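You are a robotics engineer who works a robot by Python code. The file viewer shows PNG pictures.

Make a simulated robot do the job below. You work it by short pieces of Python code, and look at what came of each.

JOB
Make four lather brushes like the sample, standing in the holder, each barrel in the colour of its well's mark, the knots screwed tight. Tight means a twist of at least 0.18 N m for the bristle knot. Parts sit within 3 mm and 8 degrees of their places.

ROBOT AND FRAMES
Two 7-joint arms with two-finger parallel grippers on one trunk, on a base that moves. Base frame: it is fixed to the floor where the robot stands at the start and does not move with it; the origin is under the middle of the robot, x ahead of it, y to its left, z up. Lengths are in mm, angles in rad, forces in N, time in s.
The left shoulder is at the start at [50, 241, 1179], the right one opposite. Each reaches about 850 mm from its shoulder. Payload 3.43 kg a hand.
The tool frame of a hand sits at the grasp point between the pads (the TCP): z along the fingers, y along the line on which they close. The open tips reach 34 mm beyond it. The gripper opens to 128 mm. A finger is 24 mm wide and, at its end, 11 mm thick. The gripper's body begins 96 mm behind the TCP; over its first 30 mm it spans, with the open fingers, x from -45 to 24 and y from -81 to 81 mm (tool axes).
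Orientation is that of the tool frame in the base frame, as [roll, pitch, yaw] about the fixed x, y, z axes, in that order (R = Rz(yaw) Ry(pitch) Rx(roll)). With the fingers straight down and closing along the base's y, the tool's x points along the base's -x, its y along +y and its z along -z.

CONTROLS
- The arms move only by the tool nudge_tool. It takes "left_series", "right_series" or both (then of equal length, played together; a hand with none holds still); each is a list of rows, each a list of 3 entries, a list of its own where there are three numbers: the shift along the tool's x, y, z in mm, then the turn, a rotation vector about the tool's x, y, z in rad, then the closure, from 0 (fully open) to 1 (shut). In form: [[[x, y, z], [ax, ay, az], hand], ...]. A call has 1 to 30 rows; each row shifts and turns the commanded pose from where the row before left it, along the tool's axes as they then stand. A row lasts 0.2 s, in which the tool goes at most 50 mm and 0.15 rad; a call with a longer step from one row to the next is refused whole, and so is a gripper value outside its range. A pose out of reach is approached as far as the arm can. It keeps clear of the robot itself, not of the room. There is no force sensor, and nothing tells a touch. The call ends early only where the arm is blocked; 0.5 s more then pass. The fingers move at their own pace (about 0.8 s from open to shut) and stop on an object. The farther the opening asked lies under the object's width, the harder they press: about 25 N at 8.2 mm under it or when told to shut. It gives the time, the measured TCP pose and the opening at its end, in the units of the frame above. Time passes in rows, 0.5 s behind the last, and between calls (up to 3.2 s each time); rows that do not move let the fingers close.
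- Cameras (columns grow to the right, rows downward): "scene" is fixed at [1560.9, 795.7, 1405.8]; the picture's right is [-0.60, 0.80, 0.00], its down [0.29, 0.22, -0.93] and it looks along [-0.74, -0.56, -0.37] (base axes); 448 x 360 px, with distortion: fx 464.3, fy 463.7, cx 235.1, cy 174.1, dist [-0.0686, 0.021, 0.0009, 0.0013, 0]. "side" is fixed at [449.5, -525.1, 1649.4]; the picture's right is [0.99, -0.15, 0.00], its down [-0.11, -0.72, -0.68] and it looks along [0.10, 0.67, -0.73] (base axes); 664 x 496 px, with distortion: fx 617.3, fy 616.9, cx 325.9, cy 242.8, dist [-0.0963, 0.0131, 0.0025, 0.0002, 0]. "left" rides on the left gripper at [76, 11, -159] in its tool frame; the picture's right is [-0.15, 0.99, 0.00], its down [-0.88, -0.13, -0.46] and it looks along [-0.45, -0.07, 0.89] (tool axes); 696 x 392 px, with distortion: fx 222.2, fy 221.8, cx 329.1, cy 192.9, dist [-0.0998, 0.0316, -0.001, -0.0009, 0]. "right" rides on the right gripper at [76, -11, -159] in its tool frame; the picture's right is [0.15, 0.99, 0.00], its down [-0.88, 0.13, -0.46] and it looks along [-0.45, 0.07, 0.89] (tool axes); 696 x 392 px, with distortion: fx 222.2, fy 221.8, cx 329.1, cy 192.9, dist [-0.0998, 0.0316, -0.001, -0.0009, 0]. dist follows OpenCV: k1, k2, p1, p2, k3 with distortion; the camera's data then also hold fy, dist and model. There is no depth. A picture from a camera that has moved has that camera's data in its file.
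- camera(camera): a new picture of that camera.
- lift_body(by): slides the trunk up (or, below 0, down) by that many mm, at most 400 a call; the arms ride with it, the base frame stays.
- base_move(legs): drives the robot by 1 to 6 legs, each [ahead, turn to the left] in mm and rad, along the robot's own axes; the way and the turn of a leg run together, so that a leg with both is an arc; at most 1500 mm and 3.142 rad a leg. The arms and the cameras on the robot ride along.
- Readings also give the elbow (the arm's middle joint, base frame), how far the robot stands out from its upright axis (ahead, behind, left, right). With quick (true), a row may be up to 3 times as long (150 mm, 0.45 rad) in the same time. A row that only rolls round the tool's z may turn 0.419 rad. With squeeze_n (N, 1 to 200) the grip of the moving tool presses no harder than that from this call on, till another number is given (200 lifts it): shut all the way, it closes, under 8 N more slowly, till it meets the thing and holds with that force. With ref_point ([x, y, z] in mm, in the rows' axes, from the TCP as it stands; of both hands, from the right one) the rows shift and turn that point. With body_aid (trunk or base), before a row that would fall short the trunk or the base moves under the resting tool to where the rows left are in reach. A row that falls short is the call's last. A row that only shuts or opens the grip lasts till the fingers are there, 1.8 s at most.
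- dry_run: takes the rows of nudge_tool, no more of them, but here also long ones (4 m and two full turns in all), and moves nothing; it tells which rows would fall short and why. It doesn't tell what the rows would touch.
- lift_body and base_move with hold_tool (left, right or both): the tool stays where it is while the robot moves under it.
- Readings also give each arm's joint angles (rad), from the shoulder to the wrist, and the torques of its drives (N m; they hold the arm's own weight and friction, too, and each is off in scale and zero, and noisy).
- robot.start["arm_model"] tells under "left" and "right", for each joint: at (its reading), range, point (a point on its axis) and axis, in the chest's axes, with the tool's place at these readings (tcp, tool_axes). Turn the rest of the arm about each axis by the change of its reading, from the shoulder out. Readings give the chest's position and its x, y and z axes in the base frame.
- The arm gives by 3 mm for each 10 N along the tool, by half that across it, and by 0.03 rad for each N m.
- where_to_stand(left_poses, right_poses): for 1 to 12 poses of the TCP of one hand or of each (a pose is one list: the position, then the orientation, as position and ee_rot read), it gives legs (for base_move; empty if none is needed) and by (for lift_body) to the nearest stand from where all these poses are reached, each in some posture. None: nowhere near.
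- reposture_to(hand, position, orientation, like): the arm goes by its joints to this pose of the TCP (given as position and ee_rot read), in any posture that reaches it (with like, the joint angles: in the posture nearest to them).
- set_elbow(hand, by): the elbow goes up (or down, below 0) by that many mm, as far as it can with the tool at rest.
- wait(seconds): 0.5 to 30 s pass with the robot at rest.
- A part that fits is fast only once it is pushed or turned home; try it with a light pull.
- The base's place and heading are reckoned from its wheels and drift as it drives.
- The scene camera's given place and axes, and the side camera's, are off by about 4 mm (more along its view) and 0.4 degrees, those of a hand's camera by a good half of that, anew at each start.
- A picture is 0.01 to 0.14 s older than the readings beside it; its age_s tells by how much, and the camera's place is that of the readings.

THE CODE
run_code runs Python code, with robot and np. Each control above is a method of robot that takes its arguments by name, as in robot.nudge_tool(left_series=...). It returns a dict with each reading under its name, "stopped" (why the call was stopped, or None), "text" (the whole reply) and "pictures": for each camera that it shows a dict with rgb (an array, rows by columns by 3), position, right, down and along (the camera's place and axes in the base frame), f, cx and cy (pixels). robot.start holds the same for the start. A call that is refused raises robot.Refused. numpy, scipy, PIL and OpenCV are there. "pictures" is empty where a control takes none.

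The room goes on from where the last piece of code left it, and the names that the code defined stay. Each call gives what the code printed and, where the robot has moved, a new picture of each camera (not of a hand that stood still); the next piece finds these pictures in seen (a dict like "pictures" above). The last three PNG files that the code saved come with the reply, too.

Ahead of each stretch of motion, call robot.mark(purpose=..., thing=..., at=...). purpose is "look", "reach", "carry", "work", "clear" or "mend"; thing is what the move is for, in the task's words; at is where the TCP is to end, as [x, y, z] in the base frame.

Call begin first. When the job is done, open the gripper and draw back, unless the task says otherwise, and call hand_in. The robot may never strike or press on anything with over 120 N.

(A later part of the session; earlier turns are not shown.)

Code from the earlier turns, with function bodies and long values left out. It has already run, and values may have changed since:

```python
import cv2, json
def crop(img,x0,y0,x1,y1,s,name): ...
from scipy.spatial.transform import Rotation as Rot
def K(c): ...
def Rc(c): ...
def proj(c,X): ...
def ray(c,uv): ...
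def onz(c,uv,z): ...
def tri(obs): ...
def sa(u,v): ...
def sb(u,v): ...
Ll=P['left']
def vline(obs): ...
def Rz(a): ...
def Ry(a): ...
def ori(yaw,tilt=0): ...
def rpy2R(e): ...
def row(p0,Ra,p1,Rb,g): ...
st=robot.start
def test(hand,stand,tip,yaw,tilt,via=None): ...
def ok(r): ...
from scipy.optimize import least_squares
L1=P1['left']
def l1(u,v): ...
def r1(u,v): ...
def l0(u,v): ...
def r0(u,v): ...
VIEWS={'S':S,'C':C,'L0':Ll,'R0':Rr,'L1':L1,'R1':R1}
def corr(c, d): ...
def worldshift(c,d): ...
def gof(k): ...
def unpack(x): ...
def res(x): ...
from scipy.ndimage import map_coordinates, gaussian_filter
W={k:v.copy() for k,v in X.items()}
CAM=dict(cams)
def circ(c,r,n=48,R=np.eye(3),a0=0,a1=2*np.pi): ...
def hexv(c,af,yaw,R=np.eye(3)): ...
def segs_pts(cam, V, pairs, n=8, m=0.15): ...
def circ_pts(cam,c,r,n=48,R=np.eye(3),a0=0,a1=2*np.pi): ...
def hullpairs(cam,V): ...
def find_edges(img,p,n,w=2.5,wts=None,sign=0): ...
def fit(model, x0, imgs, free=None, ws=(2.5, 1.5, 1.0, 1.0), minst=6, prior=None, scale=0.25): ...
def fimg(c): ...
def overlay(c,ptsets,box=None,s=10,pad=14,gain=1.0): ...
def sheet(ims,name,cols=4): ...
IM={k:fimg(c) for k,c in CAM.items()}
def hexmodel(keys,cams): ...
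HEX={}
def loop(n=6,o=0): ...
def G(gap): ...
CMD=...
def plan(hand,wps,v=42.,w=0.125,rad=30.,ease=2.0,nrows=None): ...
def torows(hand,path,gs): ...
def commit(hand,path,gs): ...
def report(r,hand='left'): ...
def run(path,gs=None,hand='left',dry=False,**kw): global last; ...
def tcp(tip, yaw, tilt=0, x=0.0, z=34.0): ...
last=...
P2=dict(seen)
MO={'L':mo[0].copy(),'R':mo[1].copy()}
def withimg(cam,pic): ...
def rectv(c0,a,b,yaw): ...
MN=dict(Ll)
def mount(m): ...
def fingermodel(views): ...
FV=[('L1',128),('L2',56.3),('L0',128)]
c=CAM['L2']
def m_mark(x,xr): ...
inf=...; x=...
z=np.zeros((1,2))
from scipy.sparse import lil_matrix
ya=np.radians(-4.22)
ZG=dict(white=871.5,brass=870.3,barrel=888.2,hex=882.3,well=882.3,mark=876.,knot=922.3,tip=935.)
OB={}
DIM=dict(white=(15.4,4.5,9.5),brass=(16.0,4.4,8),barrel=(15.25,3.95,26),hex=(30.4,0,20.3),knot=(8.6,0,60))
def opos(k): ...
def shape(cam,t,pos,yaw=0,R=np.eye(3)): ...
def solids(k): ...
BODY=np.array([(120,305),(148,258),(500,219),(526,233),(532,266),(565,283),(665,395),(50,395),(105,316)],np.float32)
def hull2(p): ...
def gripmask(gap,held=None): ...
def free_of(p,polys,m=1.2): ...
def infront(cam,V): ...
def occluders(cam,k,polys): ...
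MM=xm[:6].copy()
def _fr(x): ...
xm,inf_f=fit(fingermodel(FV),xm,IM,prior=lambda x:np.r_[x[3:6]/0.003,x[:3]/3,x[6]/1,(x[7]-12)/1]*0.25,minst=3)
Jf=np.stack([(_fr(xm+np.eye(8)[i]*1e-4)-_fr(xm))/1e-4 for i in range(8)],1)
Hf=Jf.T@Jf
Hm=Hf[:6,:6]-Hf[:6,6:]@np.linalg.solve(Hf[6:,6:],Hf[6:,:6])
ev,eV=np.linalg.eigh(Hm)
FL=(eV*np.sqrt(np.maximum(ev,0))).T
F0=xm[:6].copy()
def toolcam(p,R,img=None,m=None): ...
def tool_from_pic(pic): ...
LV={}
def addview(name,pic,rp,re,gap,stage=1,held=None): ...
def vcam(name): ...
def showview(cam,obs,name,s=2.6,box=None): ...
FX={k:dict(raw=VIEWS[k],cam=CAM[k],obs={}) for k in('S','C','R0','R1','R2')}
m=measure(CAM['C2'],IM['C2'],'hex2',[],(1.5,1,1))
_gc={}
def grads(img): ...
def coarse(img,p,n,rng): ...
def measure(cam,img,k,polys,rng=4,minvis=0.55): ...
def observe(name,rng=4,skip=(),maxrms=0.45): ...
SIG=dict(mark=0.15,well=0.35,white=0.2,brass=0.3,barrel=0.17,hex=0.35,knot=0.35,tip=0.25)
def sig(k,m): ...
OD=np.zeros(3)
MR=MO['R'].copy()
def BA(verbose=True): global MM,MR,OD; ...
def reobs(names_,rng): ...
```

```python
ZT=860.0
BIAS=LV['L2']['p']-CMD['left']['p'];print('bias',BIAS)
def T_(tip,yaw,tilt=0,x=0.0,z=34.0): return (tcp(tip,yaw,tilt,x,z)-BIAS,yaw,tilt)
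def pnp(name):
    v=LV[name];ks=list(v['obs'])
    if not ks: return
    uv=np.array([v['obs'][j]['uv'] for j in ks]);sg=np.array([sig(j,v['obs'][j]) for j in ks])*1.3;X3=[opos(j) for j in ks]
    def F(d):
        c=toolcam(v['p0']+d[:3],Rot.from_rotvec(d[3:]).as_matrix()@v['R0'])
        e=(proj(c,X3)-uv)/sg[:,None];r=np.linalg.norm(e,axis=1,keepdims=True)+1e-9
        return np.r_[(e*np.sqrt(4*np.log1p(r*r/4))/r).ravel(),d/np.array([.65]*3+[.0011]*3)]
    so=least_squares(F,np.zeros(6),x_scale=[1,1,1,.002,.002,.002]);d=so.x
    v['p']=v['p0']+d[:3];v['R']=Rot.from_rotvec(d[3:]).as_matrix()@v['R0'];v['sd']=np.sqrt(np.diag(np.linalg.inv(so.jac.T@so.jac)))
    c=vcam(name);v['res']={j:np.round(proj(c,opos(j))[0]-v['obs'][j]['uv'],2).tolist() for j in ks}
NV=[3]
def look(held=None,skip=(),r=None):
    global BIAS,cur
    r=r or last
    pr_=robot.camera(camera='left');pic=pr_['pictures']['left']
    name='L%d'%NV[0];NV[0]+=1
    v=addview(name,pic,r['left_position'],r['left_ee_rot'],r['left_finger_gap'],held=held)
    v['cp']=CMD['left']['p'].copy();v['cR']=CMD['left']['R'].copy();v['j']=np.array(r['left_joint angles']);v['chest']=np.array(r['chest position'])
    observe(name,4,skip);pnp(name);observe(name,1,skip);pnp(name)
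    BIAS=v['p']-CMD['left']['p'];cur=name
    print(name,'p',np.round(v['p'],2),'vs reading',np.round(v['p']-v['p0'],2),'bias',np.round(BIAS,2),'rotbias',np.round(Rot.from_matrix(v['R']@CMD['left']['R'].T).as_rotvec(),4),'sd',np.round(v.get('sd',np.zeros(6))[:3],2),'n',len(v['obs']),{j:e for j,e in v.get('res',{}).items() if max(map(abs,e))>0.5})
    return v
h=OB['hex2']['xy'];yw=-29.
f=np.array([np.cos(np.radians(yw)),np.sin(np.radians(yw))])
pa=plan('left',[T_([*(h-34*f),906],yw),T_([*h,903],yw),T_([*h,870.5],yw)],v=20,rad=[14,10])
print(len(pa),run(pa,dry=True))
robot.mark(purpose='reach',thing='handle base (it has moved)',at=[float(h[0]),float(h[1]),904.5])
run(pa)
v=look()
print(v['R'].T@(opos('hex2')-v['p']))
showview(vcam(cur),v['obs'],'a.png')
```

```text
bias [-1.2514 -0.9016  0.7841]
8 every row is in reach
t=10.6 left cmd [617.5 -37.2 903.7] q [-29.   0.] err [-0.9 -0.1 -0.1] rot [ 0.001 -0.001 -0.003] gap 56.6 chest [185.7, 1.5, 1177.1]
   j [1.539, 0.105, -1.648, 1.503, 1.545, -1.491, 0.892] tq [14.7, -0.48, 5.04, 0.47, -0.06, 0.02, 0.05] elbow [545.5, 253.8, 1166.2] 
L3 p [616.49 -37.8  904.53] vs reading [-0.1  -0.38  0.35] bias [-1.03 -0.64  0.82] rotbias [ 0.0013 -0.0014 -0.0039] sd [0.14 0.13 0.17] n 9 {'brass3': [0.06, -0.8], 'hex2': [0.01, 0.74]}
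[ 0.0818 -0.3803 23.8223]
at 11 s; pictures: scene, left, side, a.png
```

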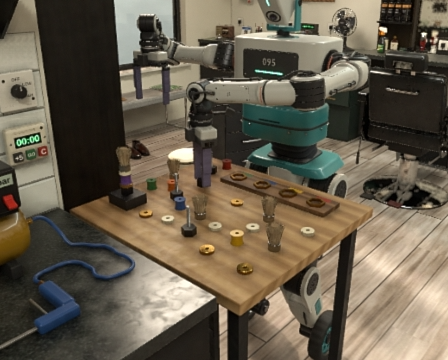

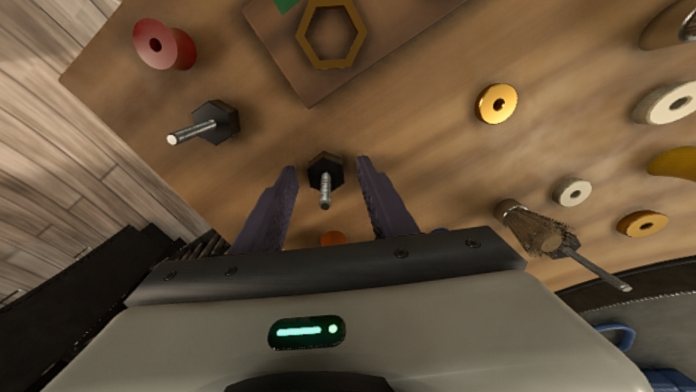

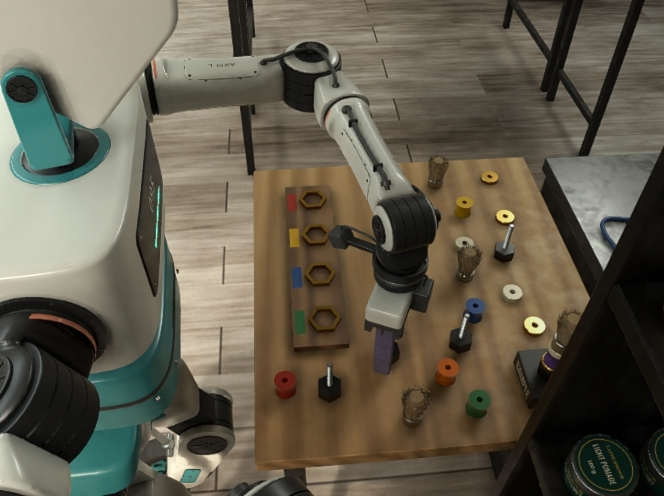

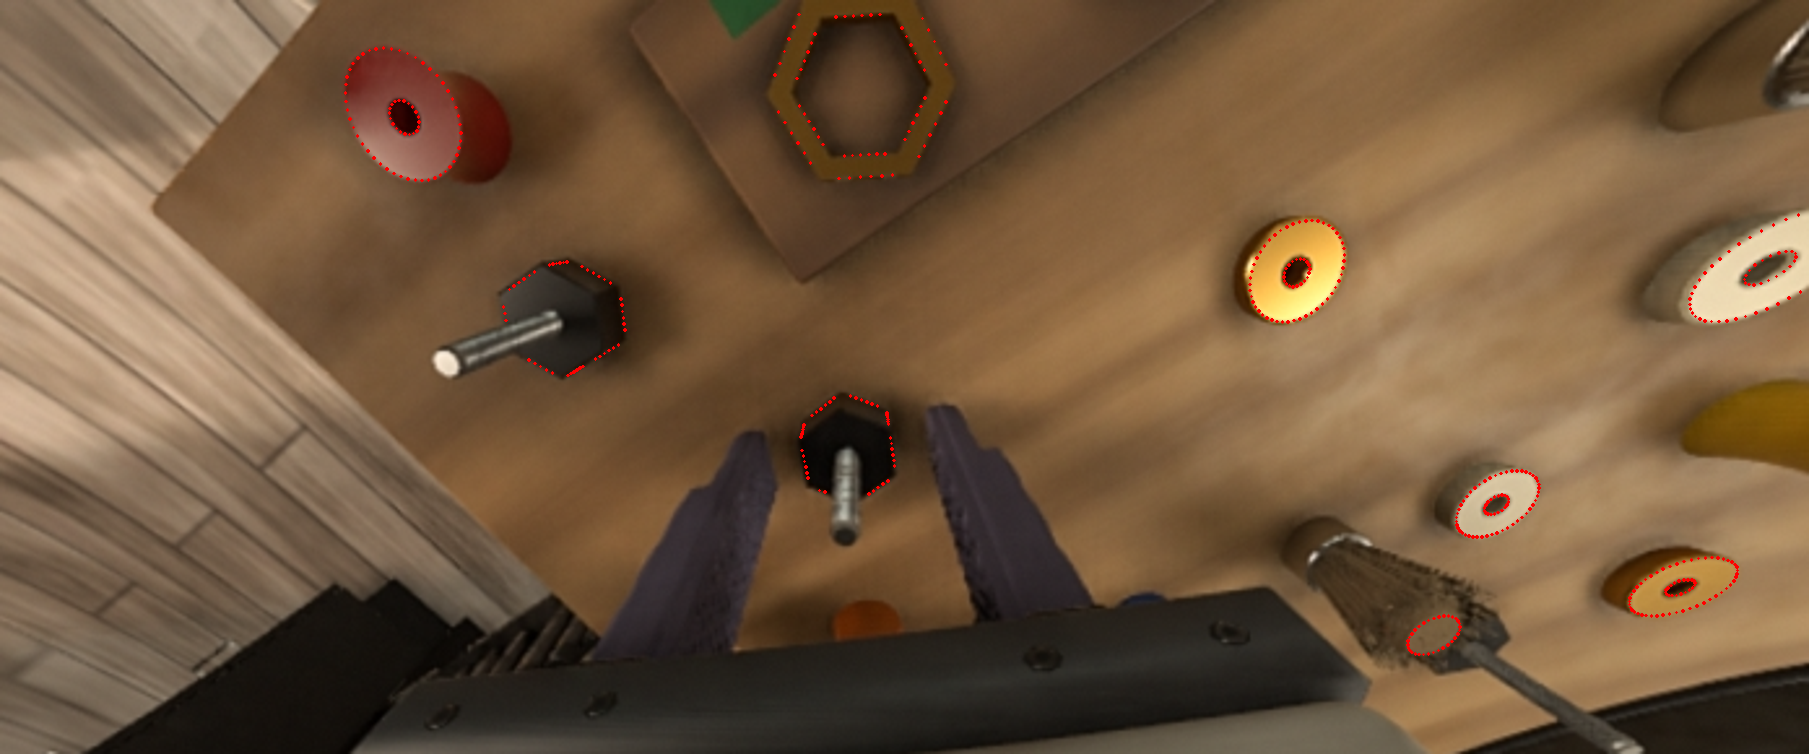

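```python
BA(verbose=2)
ZT=ZG['barrel']-26
cc={k:vcam(k) for k in('L2','L3')};ii={k:fimg(c) for k,c in cc.items()}
def mm(x,xr):
    a=hexmodel(['L3'],cc)(np.r_[x[0:3],x[6:9]],np.r_[xr[0:3],xr[6:9]]);b=hexmodel(['L2','L3'],cc)(np.r_[x[3:6],x[6:9]],np.r_[xr[3:6],xr[6:9]])
    return a+b
x,inf=fit(mm,[*OB['hex2']['xy'],OB['hex2']['yaw'],*OB['hex4']['xy'],OB['hex4']['yaw'],30.4,21,ZT],ii,free=list(range(8)),ws=(1.5,1,1));print(x,np.degrees(x[[2,5]]),inf['rms'])
def mt(y,yr): return [(k,*circ_pts(cc[k],[y[0],y[1],y[2]],y[3],24),{}) for k in cc]
X4,e=tri([(cc['L2'],(158.8,184.4)),(cc['L3'],(171.5,139.3))]);print(X4,e)
y,inf2=fit(mt,[*X4,2.8],ii,ws=(1.5,1,1));print(y,inf2['rms'],'above table',y[2]-ZT)
sheet([overlay(cc[k],[(p,'red')]+[(pp,'cyan') for kk,pp,n_,o_ in inf2['M'] if kk==k],box=b,s=11,gain=1.6) for (k,p,n,o),b in zip(inf['M'],[(295,145,355,215),(150,138,222,195),(160,92,246,150)])],'a.png',2)
robot.mark(purpose='reach',thing='handle base',at=[616.5,-37.8,904.5])
def hold(n=1): c=CMD['left'];return [(c['p'].copy(),c['R'].copy(),c['q'].copy())]*n
run(hold(1),1.0,squeeze_n=25)
```

```text
cost/n 0.3078797762679254 mount [-0.2137  2.4385 -0.5915  0.0004  0.0016 -0.0019] sd [0.4349 0.2933 0.8799 0.0012 0.0016 0.0012] od [ 0.3259  0.69   -0.0005]
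{'barrel': (885.49, 1.06), 'brass': (868.18, 1.12), 'hex': (880.44, 1.13), 'knot': (920.73, 1.08), 'mark': (873.67, 1.11), 'well': (881.22, 1.14), 'white': (869.18, 1.09)}
L2 [-0.2338 -0.3471 -0.0294 -0.0002  0.0005  0.0003] 11 {'hex4': [0.8, 0.7]}
L3 [-0.0583 -0.2344  0.2344 -0.0001 -0.0001 -0.0004] 9 {}
[616.0329 -38.2487   0.5151 521.3445 -84.3779   0.3507  32.0726  18.7743 859.4932] [29.5135 20.0917] 0.14067831076633466
[521.1339 -84.6965 931.7702] [array([0.13, 0.05]), array([-0.17, -0.09])]
[521.7807 -83.1574 933.9506   2.9605] 0.11673358157765128 above table 74.45739120957205
t=11.6 left cmd [617.5 -37.2 903.7] q [-29.   0.] err [-1.  -0.2 -0. ] rot [ 0.001 -0.001 -0.003] gap 31.2 chest [185.7, 1.5, 1177.1]
   j [1.539, 0.105, -1.648, 1.504, 1.543, -1.489, 0.894] tq [14.69, -0.44, 5.23, 0.23, 0.02, -0.02, -0.01] elbow [545.5, 253.8, 1166.2]
at 12 s; pictures: scene, left, side, a.png
```

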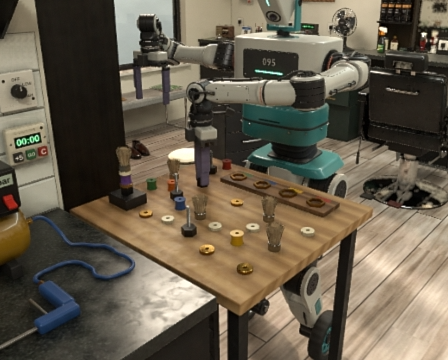

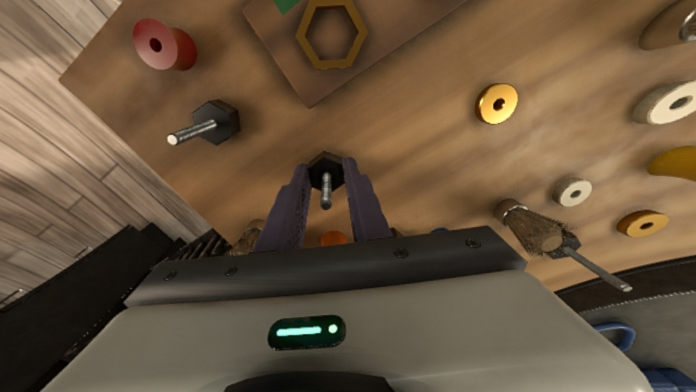

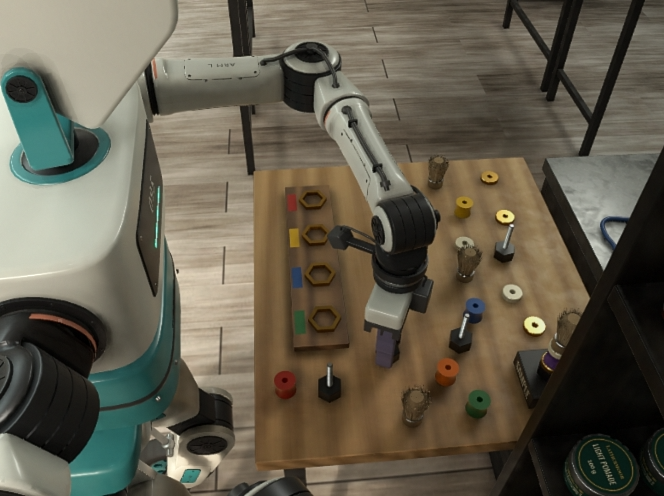

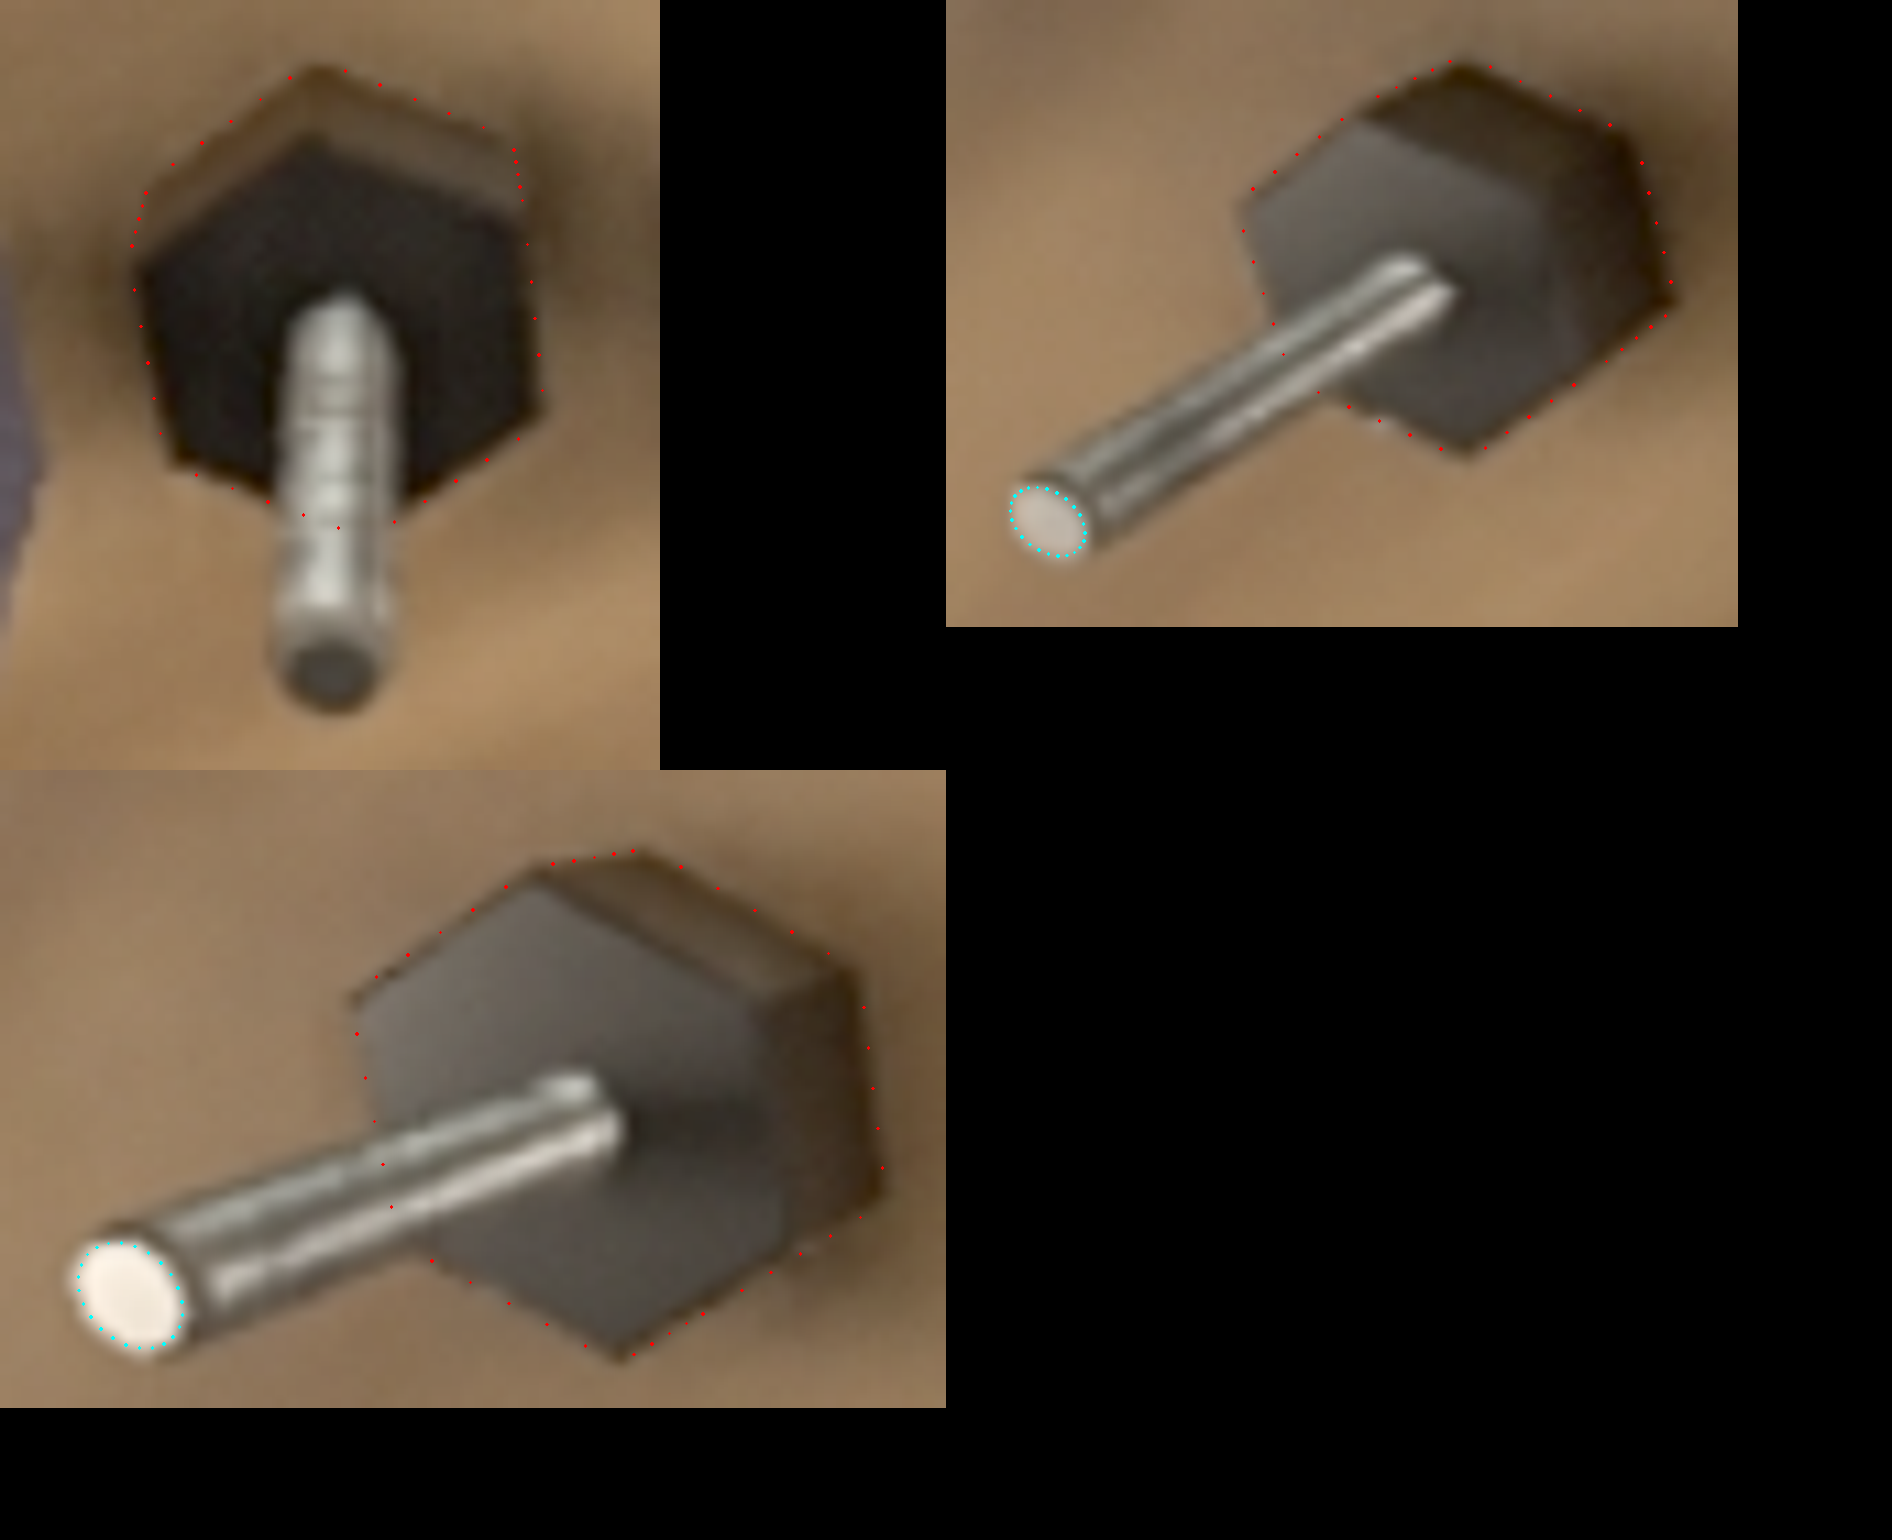

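```python
DIM['hex']=(31.9,0,19.3)
OB['hex2']['on']=False
ZB=LV['L3']['p'][2]-ZT   # tool z of the held part's underside
print('ZB',ZB)
def held_cyl(r_,z0,z1,x=0): return np.vstack([circ([x,0,z0],r_,12),circ([x,0,z1],r_,12)])
YW=-4.22
w=OB['wblue']['xy'];h=OB['hex2']['xy']
pa=plan('left',[T_([*h,912],-29,z=ZB),T_([*w,915],YW,z=ZB),T_([*w,890],YW,z=ZB)],v=36,rad=[22,14])
print(len(pa),run(pa,dry=True))
robot.mark(purpose='carry',thing='handle base into the blue well',at=[float(w[0]),float(w[1]),919.])
run(pa)
v=look(held=held_cyl(19,ZB,ZB-20))
showview(vcam(cur),v['obs'],'a.png')
def hex_inhand(v,zb,show='b.png'):
    c=mount(MM);c['rgb']=v['rgb'];img=fimg(c);polys=gripmask(v['gap'])
    def geo(x):
        R=Ry(x[3])@Rz(x[2]);b=np.array([x[0],x[1],x[4]])
        return np.vstack([hexv(b,x[5],0,R),hexv(b-R[:,2]*19.3,x[5],0,R)]),b-R[:,2]*73.7,R
    def m(x,xr):
        V,tip,R=geo(x);out=[]
        p,n=segs_pts(c,V,[(5,0),(0,1)],10,0.15);out.append(('i',p,n,dict(mask=free_of(p,polys))))
        p,n=segs_pts(c,V,[(11,6),(6,7)],10,0.15);out.append(('i',p,n,dict(mask=free_of(p,polys))))
        p,n=segs_pts(c,V,[(8,9),(9,10)],10,0.1);rodp=[hull2(proj(c,np.vstack([circ(tip,4,8),circ(V[6:].mean(0),4,8)])))];out.append(('i',p,n,dict(mask=free_of(p,polys+rodp))))
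        p,n=circ_pts(c,tip,2.9,20,R);out.append(('i',p,n,{}))
        return out
    x,inf=fit(m,[0,0,0,0,zb,31.8],{'i':img},free=[0,1,2,3,5],ws=(1.5,1,1),minst=3,prior=lambda x:np.array([x[2]/0.02,(x[5]-31.8)/0.5,x[3]/0.02])*0.25)
    if show: overlay(c,[(p,'red') for k,p,n,o in inf['M']],s=13,pad=22,gain=1.6).save(show)
    print('in hand',x,inf['rms']);return x
xh=hex_inhand(v,ZB)
b=v['p']+v['R']@np.array([xh[0],xh[1],ZB]);print('hex bottom',b,'well',opos('wblue'),'seen well',onz(vcam(cur),v['obs']['wblue']['uv'],ZG['well']) if 'wblue' in v['obs'] else None)
```

```text
ZB 44.91773518715661
9 every row is in reach
t=13.8 left cmd [540.1 122.2 934.1] q [-4.2  0. ] err [-1.4 -0.4  0.7] rot [0.004 0.002 0.001] gap 31.2 chest [185.2, 0.4, 1180.4]
   j [1.573, 0.668, -1.607, 2.145, 1.553, -1.545, 1.407] tq [11.99, 0.3, 4.65, 0.43, -0.05, 0.05, -0.04] elbow [492.9, 418.2, 1179.0] 
L4 p [539.89 121.12 935.16] vs reading [ 0.59 -0.39  0.1 ] bias [-0.2  -1.09  1.06] rotbias [0.0036 0.0009 0.0011] sd [0.11 0.15 0.16] n 8 {}
in hand [ 0.1996 -0.2215 -0.0069 -0.0007 44.9177 31.3837] 0.19448962900307276
hex bottom [539.6362 121.0782 890.2417] well [539.0669 121.567  881.2173] seen well None
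at 14 s; pictures: scene, left, side, a.png, b.png
```

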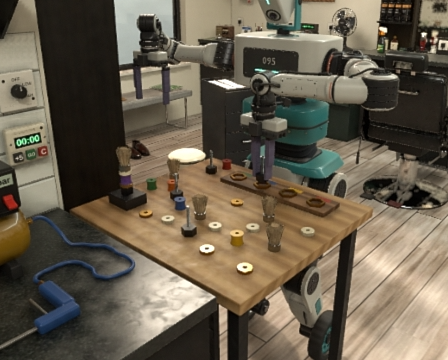

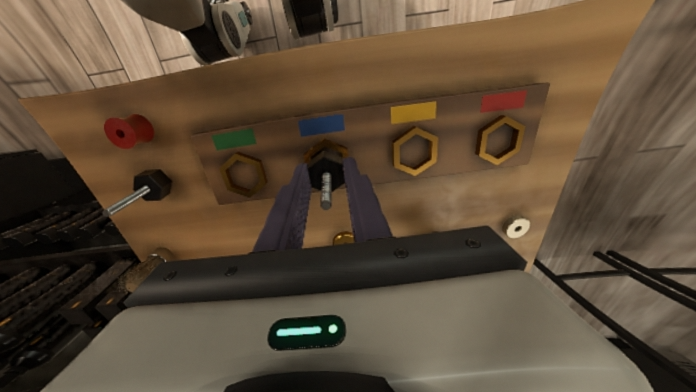

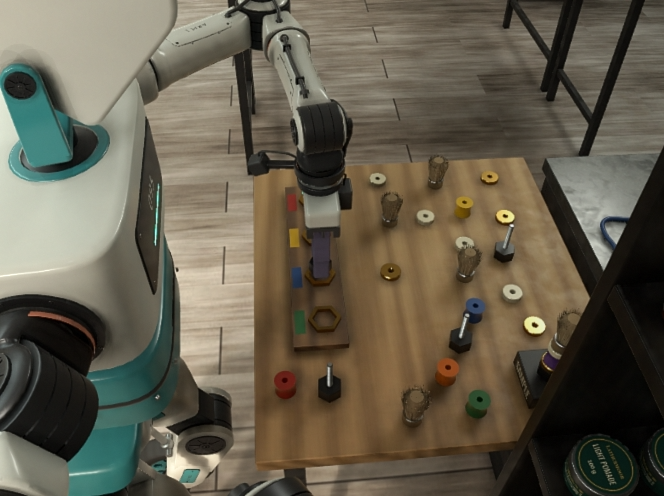

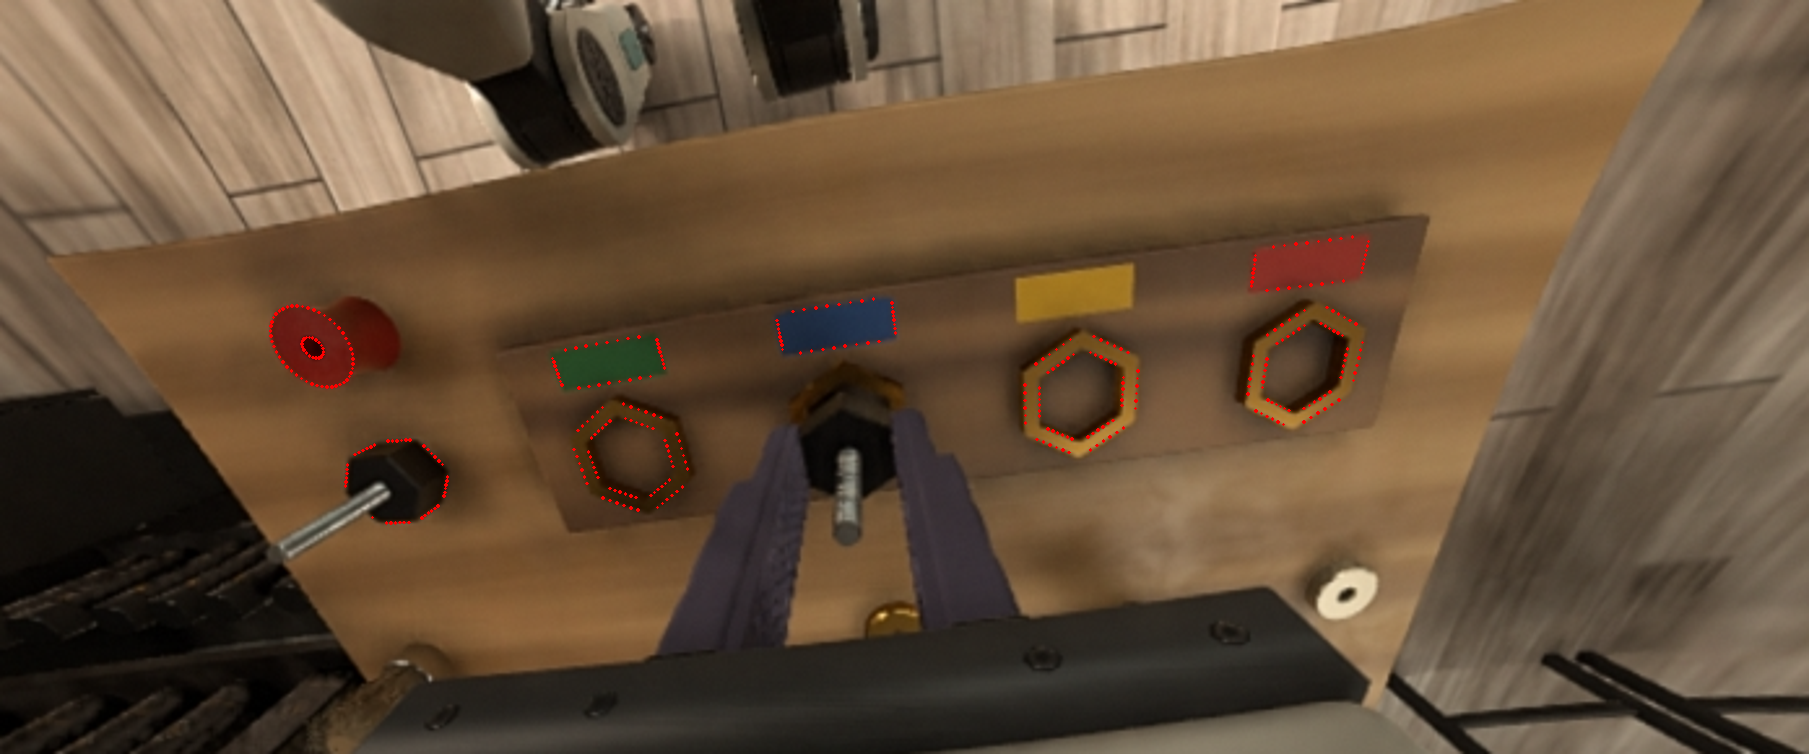

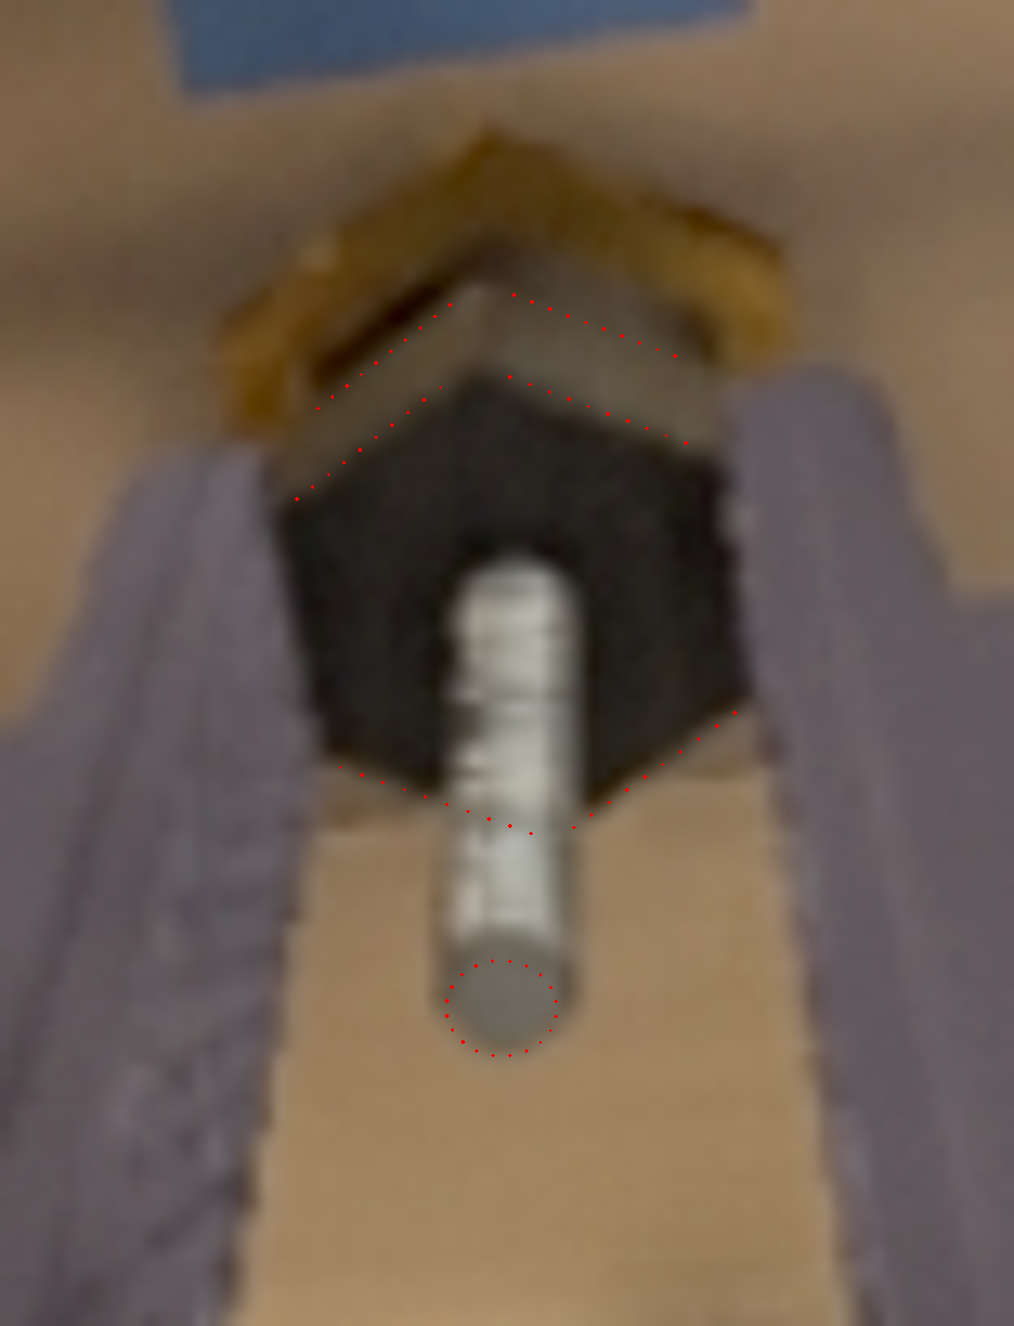

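```python
BA(verbose=1)
for k in('wgreen','wblue','wyel','wred','mgreen','mblue','myel','mred'): print(k,np.round(opos(k),2))
v=LV[cur];BIAS=v['p']-CMD['left']['p']
def line(dp,n,dyaw=0):
    c=CMD['left'];out=[]
    for k in range(1,n+1):
        s=k/n; s=0.5*s+0.5*(3*s*s-2*s**3) if n>2 else s
        out.append((c['p']+np.array(dp)*s,Rz(np.radians(dyaw*s))@c['R'],c['q']+[dyaw*s,0]))
    return out
def lines(steps):
    # list of (dp,n) relative legs
    c=CMD['left'];p=c['p'].copy();out=[]
    for dp,n in steps:
        for k in range(1,n+1):
            s=k/n; s=0.5*s+0.5*(3*s*s-2*s**3) if n>2 else s
            out.append((p+np.array(dp,float)*s,c['R'].copy(),c['q'].copy()))
        p=p+np.array(dp,float)
    return out
b=v['p']+v['R']@np.array([xh[0],xh[1],ZB]);d=opos('wblue')+[0,0,1.5]-b;print(d)
run(line(d,2))
v=look(held=held_cyl(19,ZB,ZB-20))
xh=hex_inhand(v,ZB)
b=v['p']+v['R']@np.array([xh[0],xh[1],ZB]);print('hex bottom - well',b-opos('wblue'))
```

```text
cost/n 0.29951214043451485 mount [-0.2373  2.4216 -0.6009  0.0004  0.0017 -0.0021] sd [0.4284 0.2823 0.8755 0.0011 0.0015 0.0012] od [ 0.1542  0.9184 -0.0007]
{'barrel': (885.36, 1.02), 'brass': (868.03, 1.08), 'hex': (880.23, 1.09), 'knot': (920.6, 1.06), 'mark': (873.53, 1.06), 'well': (881.06, 1.08), 'white': (869.05, 1.06)}
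L4 [ 0.4472 -0.2918  0.058  -0.0001 -0.0001  0.001 ] 8 {}
wgreen [532.16  31.86 881.06]
wblue [538.92 121.67 881.06]
wyel [545.39 211.51 881.06]
wred [551.9  301.18 881.06]
mgreen [494.38  34.69 873.53]
mblue [500.84 124.6  873.53]
myel [507.49 213.99 873.53]
mred [513.75 303.92 873.53]
[-0.5673  0.4898 -7.6389]
t=14.4 left cmd [539.5 122.7 926.5] q [-4.2  0. ] err [-0.4 -0.4  0. ] rot [ 0.004 -0.     0.001] gap 31.2 chest [185.2, 0.5, 1180.1]
   j [1.576, 0.67, -1.637, 2.149, 1.538, -1.518, 1.407] tq [12.52, -0.29, 4.42, 0.47, 0.09, -0.04, 0.05] elbow [491.3, 418.5, 1180.7] 
L5 p [539.31 122.28 926.9 ] vs reading [0.38 0.19 0.33] bias [-0.22 -0.42  0.43] rotbias [ 0.003  -0.0007  0.0006] sd [0.1  0.14 0.15] n 8 {}
in hand [ 0.1354 -0.1438  0.008  -0.0018 44.9177 31.3729] 0.16663743082427743
hex bottom - well [0.2721 0.6118 0.9201]
at 14 s; pictures: scene, left, side, b.png
```

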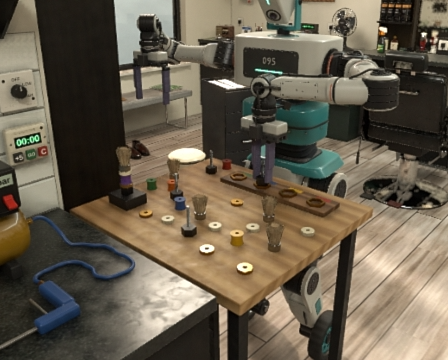

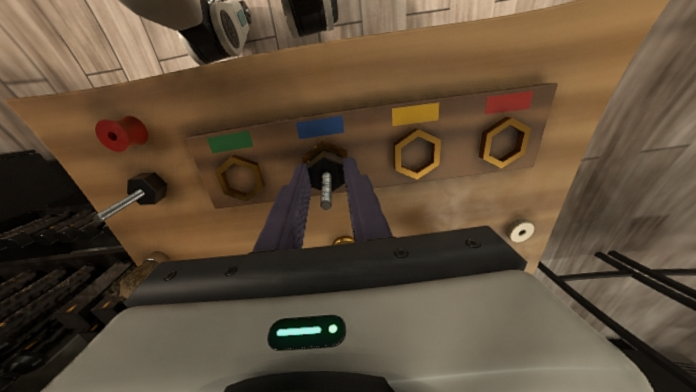

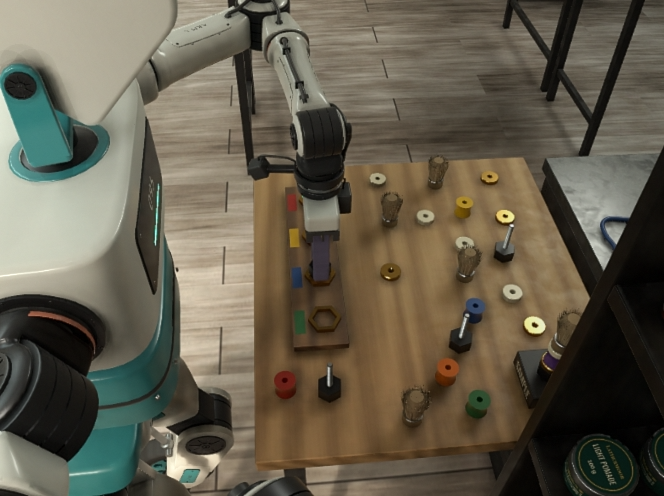

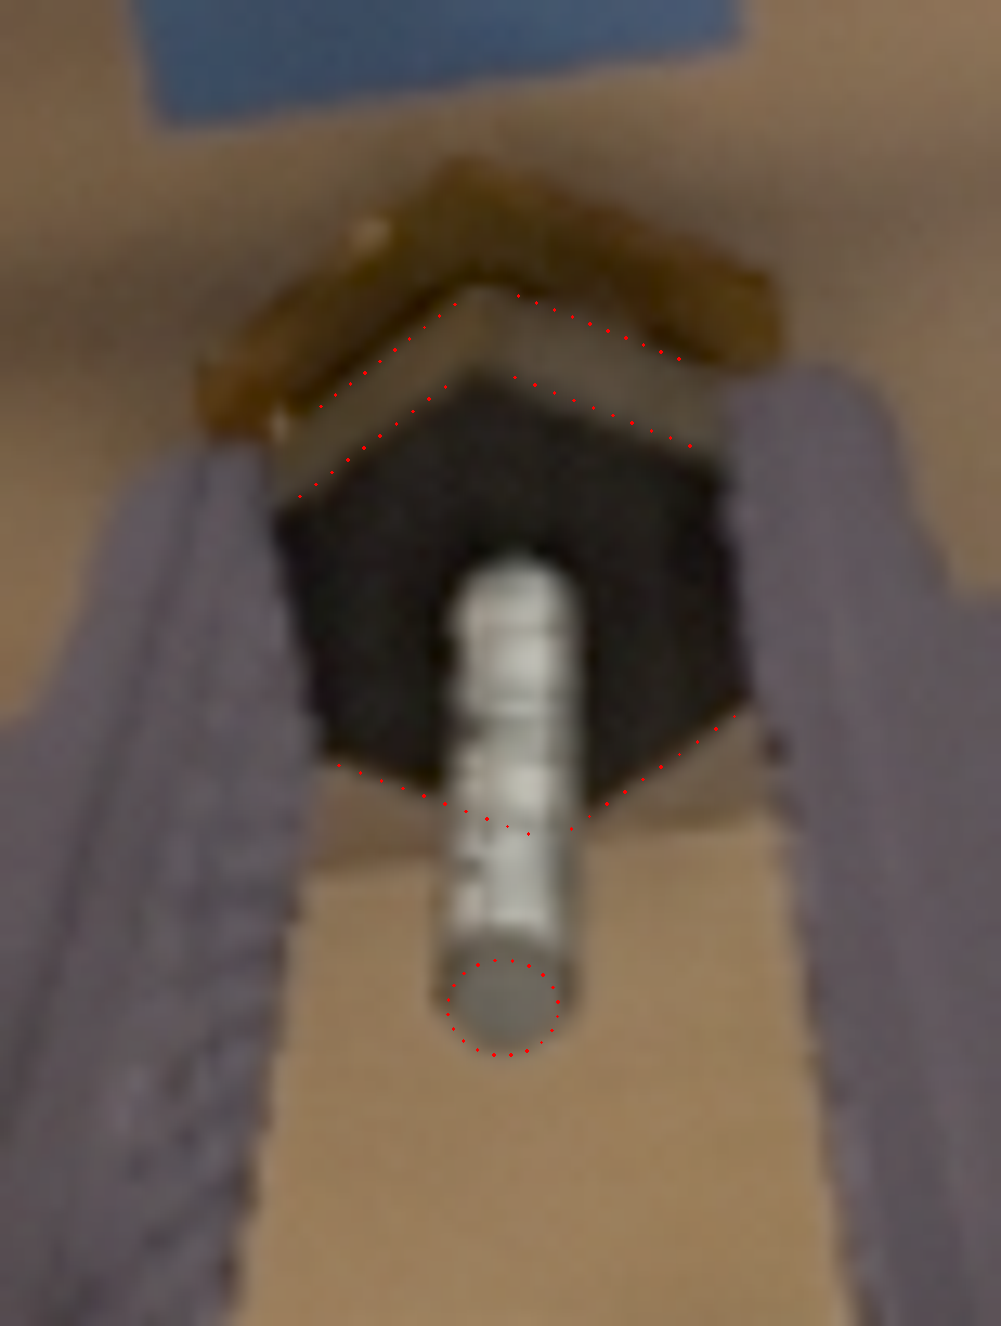

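```python
run(lines([((-0.25,-0.55,0),1),((0,0,-8.7),3)]))
v=look(held=held_cyl(19,ZB,ZB-20))
xh=hex_inhand(v,ZB)
b=v['p']+v['R']@np.array([xh[0],xh[1],ZB]);print('hex bottom - well',b-opos('wblue'))
```

```text
t=15.6 left cmd [539.3 122.1 917.8] q [-4.2  0. ] err [-0.2 -0.5  0.8] rot [ 0.004 -0.     0.001] gap 31.2 chest [185.1, 0.5, 1180.1]
   j [1.559, 0.668, -1.649, 2.145, 1.515, -1.508, 1.407] tq [12.18, -0.04, 4.67, 0.29, 0.06, -0.01, -0.02] elbow [494.7, 418.8, 1175.4] 
L6 p [539.11 121.87 918.47] vs reading [ 0.27  0.47 -0.36] bias [-0.17 -0.28  0.71] rotbias [ 0.0036 -0.0003  0.    ] sd [0.09 0.13 0.14] n 9 {}
in hand [-0.3134  0.0133  0.0032 -0.008  44.9177 31.1466] 0.16696577324714496
hex bottom - well [ 0.5139  0.3516 -7.5072]
at 16 s; pictures: scene, left, side, b.png
```

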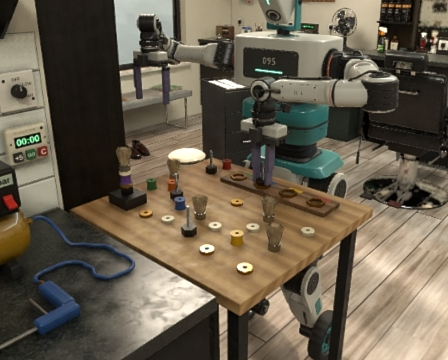

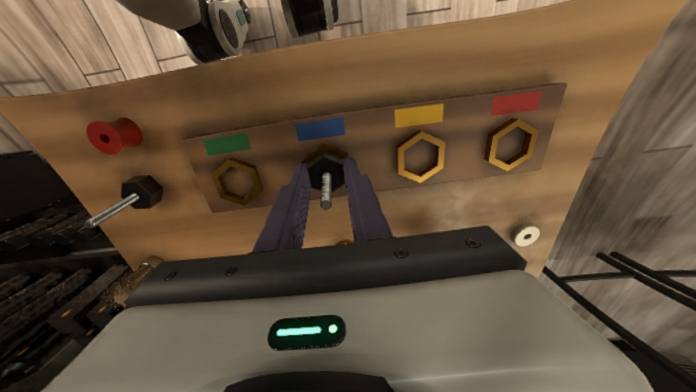

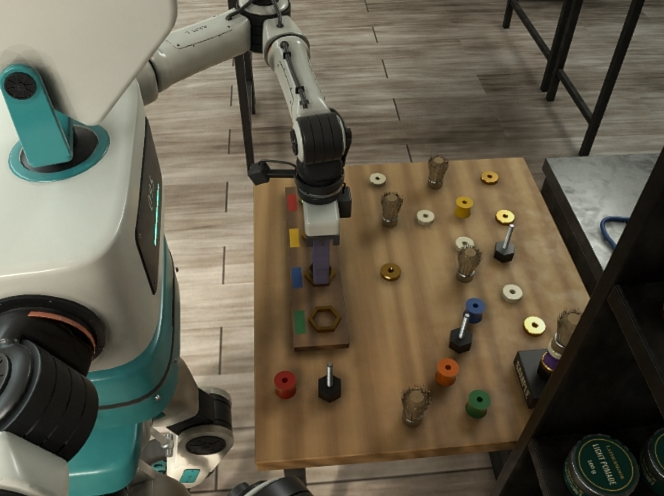

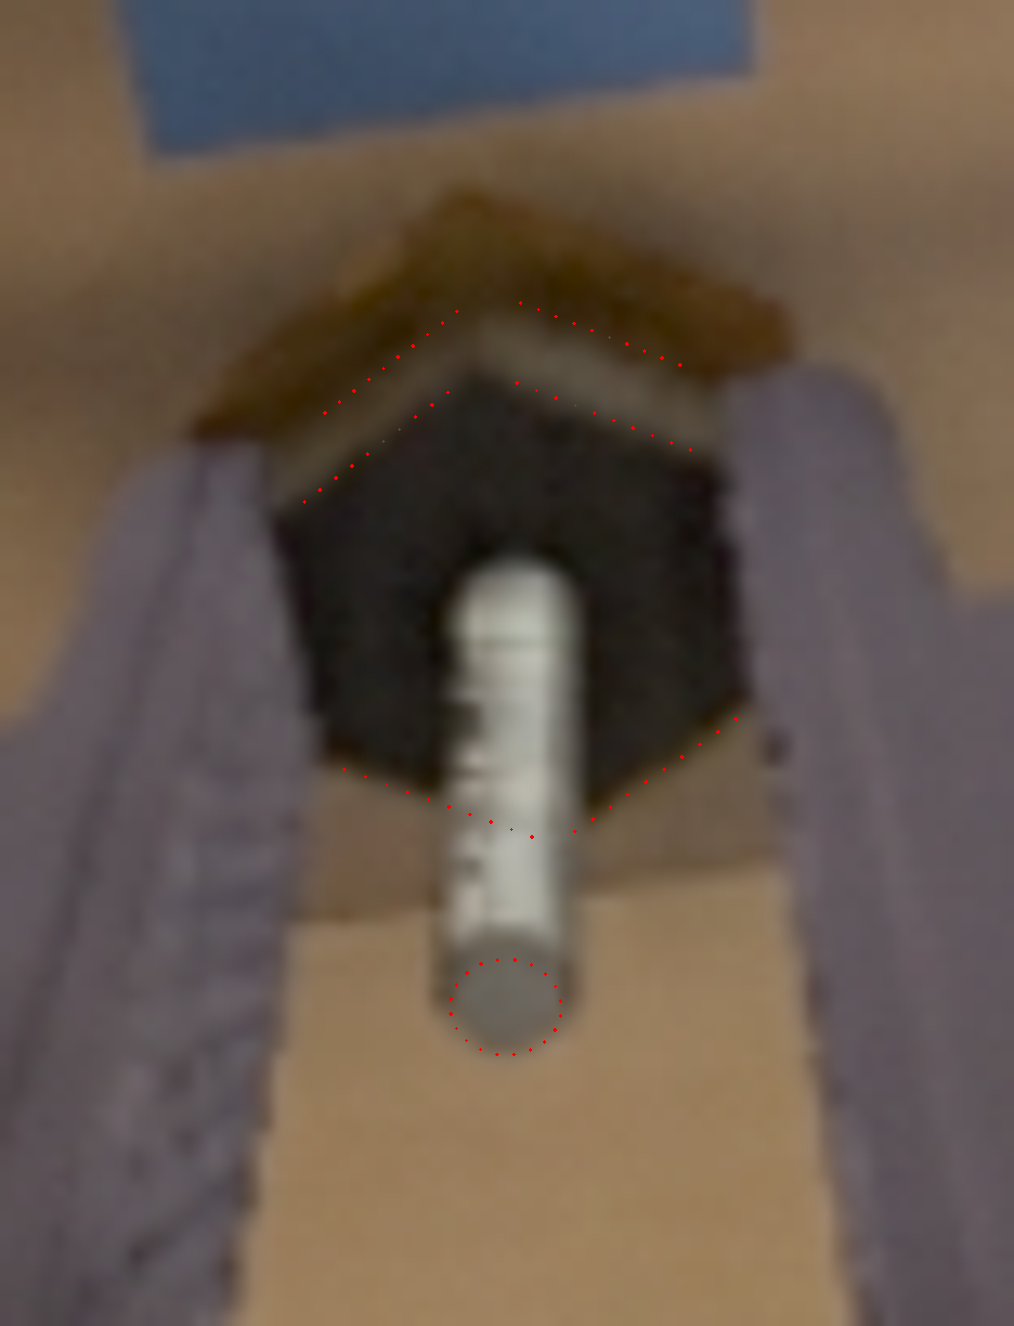

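```python
ZG['tip']=ZG['mark']-0.2+73.7
_shape0=shape;_solids0=solids
def rod_sides(cam,pos,r_,z0,z1,n=6):
    d=np.array(cam['position'])-pos;s=np.array([-d[1],d[0],0]);s/=np.linalg.norm(s)
    V=np.array([pos+s*r_-[0,0,z0],pos+s*r_-[0,0,z1],pos-s*r_-[0,0,z0],pos-s*r_-[0,0,z1]])
    return segs_pts(cam,V,[(0,1),(3,2)],n,0)
def shape(cam,t,pos,yaw=0,R=np.eye(3)):
    if t=='tip': return [circ_pts(cam,pos,2.9,24)]
    return _shape0(cam,t,pos,yaw,R)
def solids(k):
    o=OB[k]
    if o['t']=='tip':
        p=opos(k);cy=lambda r0,z0,r1,z1:np.vstack([circ([p[0],p[1],z0],r0,12),circ([p[0],p[1],z1],r1,12)])
        out=[cy(4.5,893,4.5,p[2]),cy(18.5,874,18.5,o.get('top',893))]
        if o.get('knot'): out.append(cy(15,o['top'],21,o['top']+62))
        return out
    return _solids0(k)
def seat_base(wk):
    OB[wk]['on']=False;OB['t'+wk[1:]]=dict(t='tip',xy=OB[wk]['xy'].copy(),yaw=0,on=True,top=893)
def tipnow(): return CMD['left']['p']+BIAS+CMD['left']['R'][:,2]*34
def release_and_reach(xy,yaw,tilt,tipz,thing,gap0=50,gap=54,zc=975,x=0.,via=(),v=40,rad=22,dry=False):
    c=CMD['left'];t0=tipnow();q=c['q']
    wps=[T_([t0[0],t0[1],zc],q[0],q[1])]+[T_(*a) for a in via]+[T_([*xy,zc],yaw,tilt,x),T_([*xy,tipz],yaw,tilt,x)]
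    pa=plan('left',wps,v=v,rad=rad)
    d=run(pa,G(gap),dry=True)
    if dry or not d.startswith('every'): print(len(pa),d);return None
    if gap0:
        robot.mark(purpose='clear',thing='the part just placed',at=[float(a) for a in c['p']+BIAS]);run(hold(1),G(gap0))
    robot.mark(purpose='reach',thing=thing,at=[float(a) for a in pa[-1][0]+BIAS])
    n0=min(4,len(pa)//3)
    return run(pa,[G(gap0 or gap)]*n0+[G(gap)]*(len(pa)-n0))
seat_base('wblue')
r=release_and_reach(OB['hex4']['xy'],-39.9,0,ZT+10.7,'handle base for the green well',gap0=54)
v=look()
print(v['R'].T@(opos('hex4')-v['p']))
showview(vcam(cur),v['obs'],'a.png')
```

```text
t=16.4 left cmd [539.3 122.1 917.8] q [-4.2  0. ] err [-0.2 -0.5  0.8] rot [ 0.004 -0.     0.001] gap 54.1 chest [185.2, 0.5, 1180.1]
   j [1.559, 0.668, -1.649, 2.145, 1.515, -1.506, 1.407] tq [12.14, -0.13, 4.62, 0.24, 0.03, -0.06, -0.02] elbow [494.7, 418.8, 1175.4] 
t=19.2 left cmd [522.  -83.2 903.5] q [-39.9   0. ] err [-1.  -0.9  0.2] rot [ 0.005  0.001 -0.002] gap 54.1 chest [186.5, 0.4, 1175.3]
   j [1.562, -0.024, -1.676, 1.688, 1.55, -1.473, 1.016] tq [12.93, -0.23, 5.17, -0.03, -0.04, 0.03, -0.04] elbow [547.7, 215.4, 1171.1] 
L7 p [522.08 -83.79 904.35] vs reading [1.09 0.59 0.28] bias [ 0.09 -0.61  0.86] rotbias [ 0.0041  0.0016 -0.0046] sd [0.13 0.11 0.26] n 6 {'hex4': [0.41, 0.52], 'wgreen': [-0.6, -0.05]}
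[ 0.3161  0.0371 24.1221]
at 19 s; pictures: scene, left, side, a.png
```

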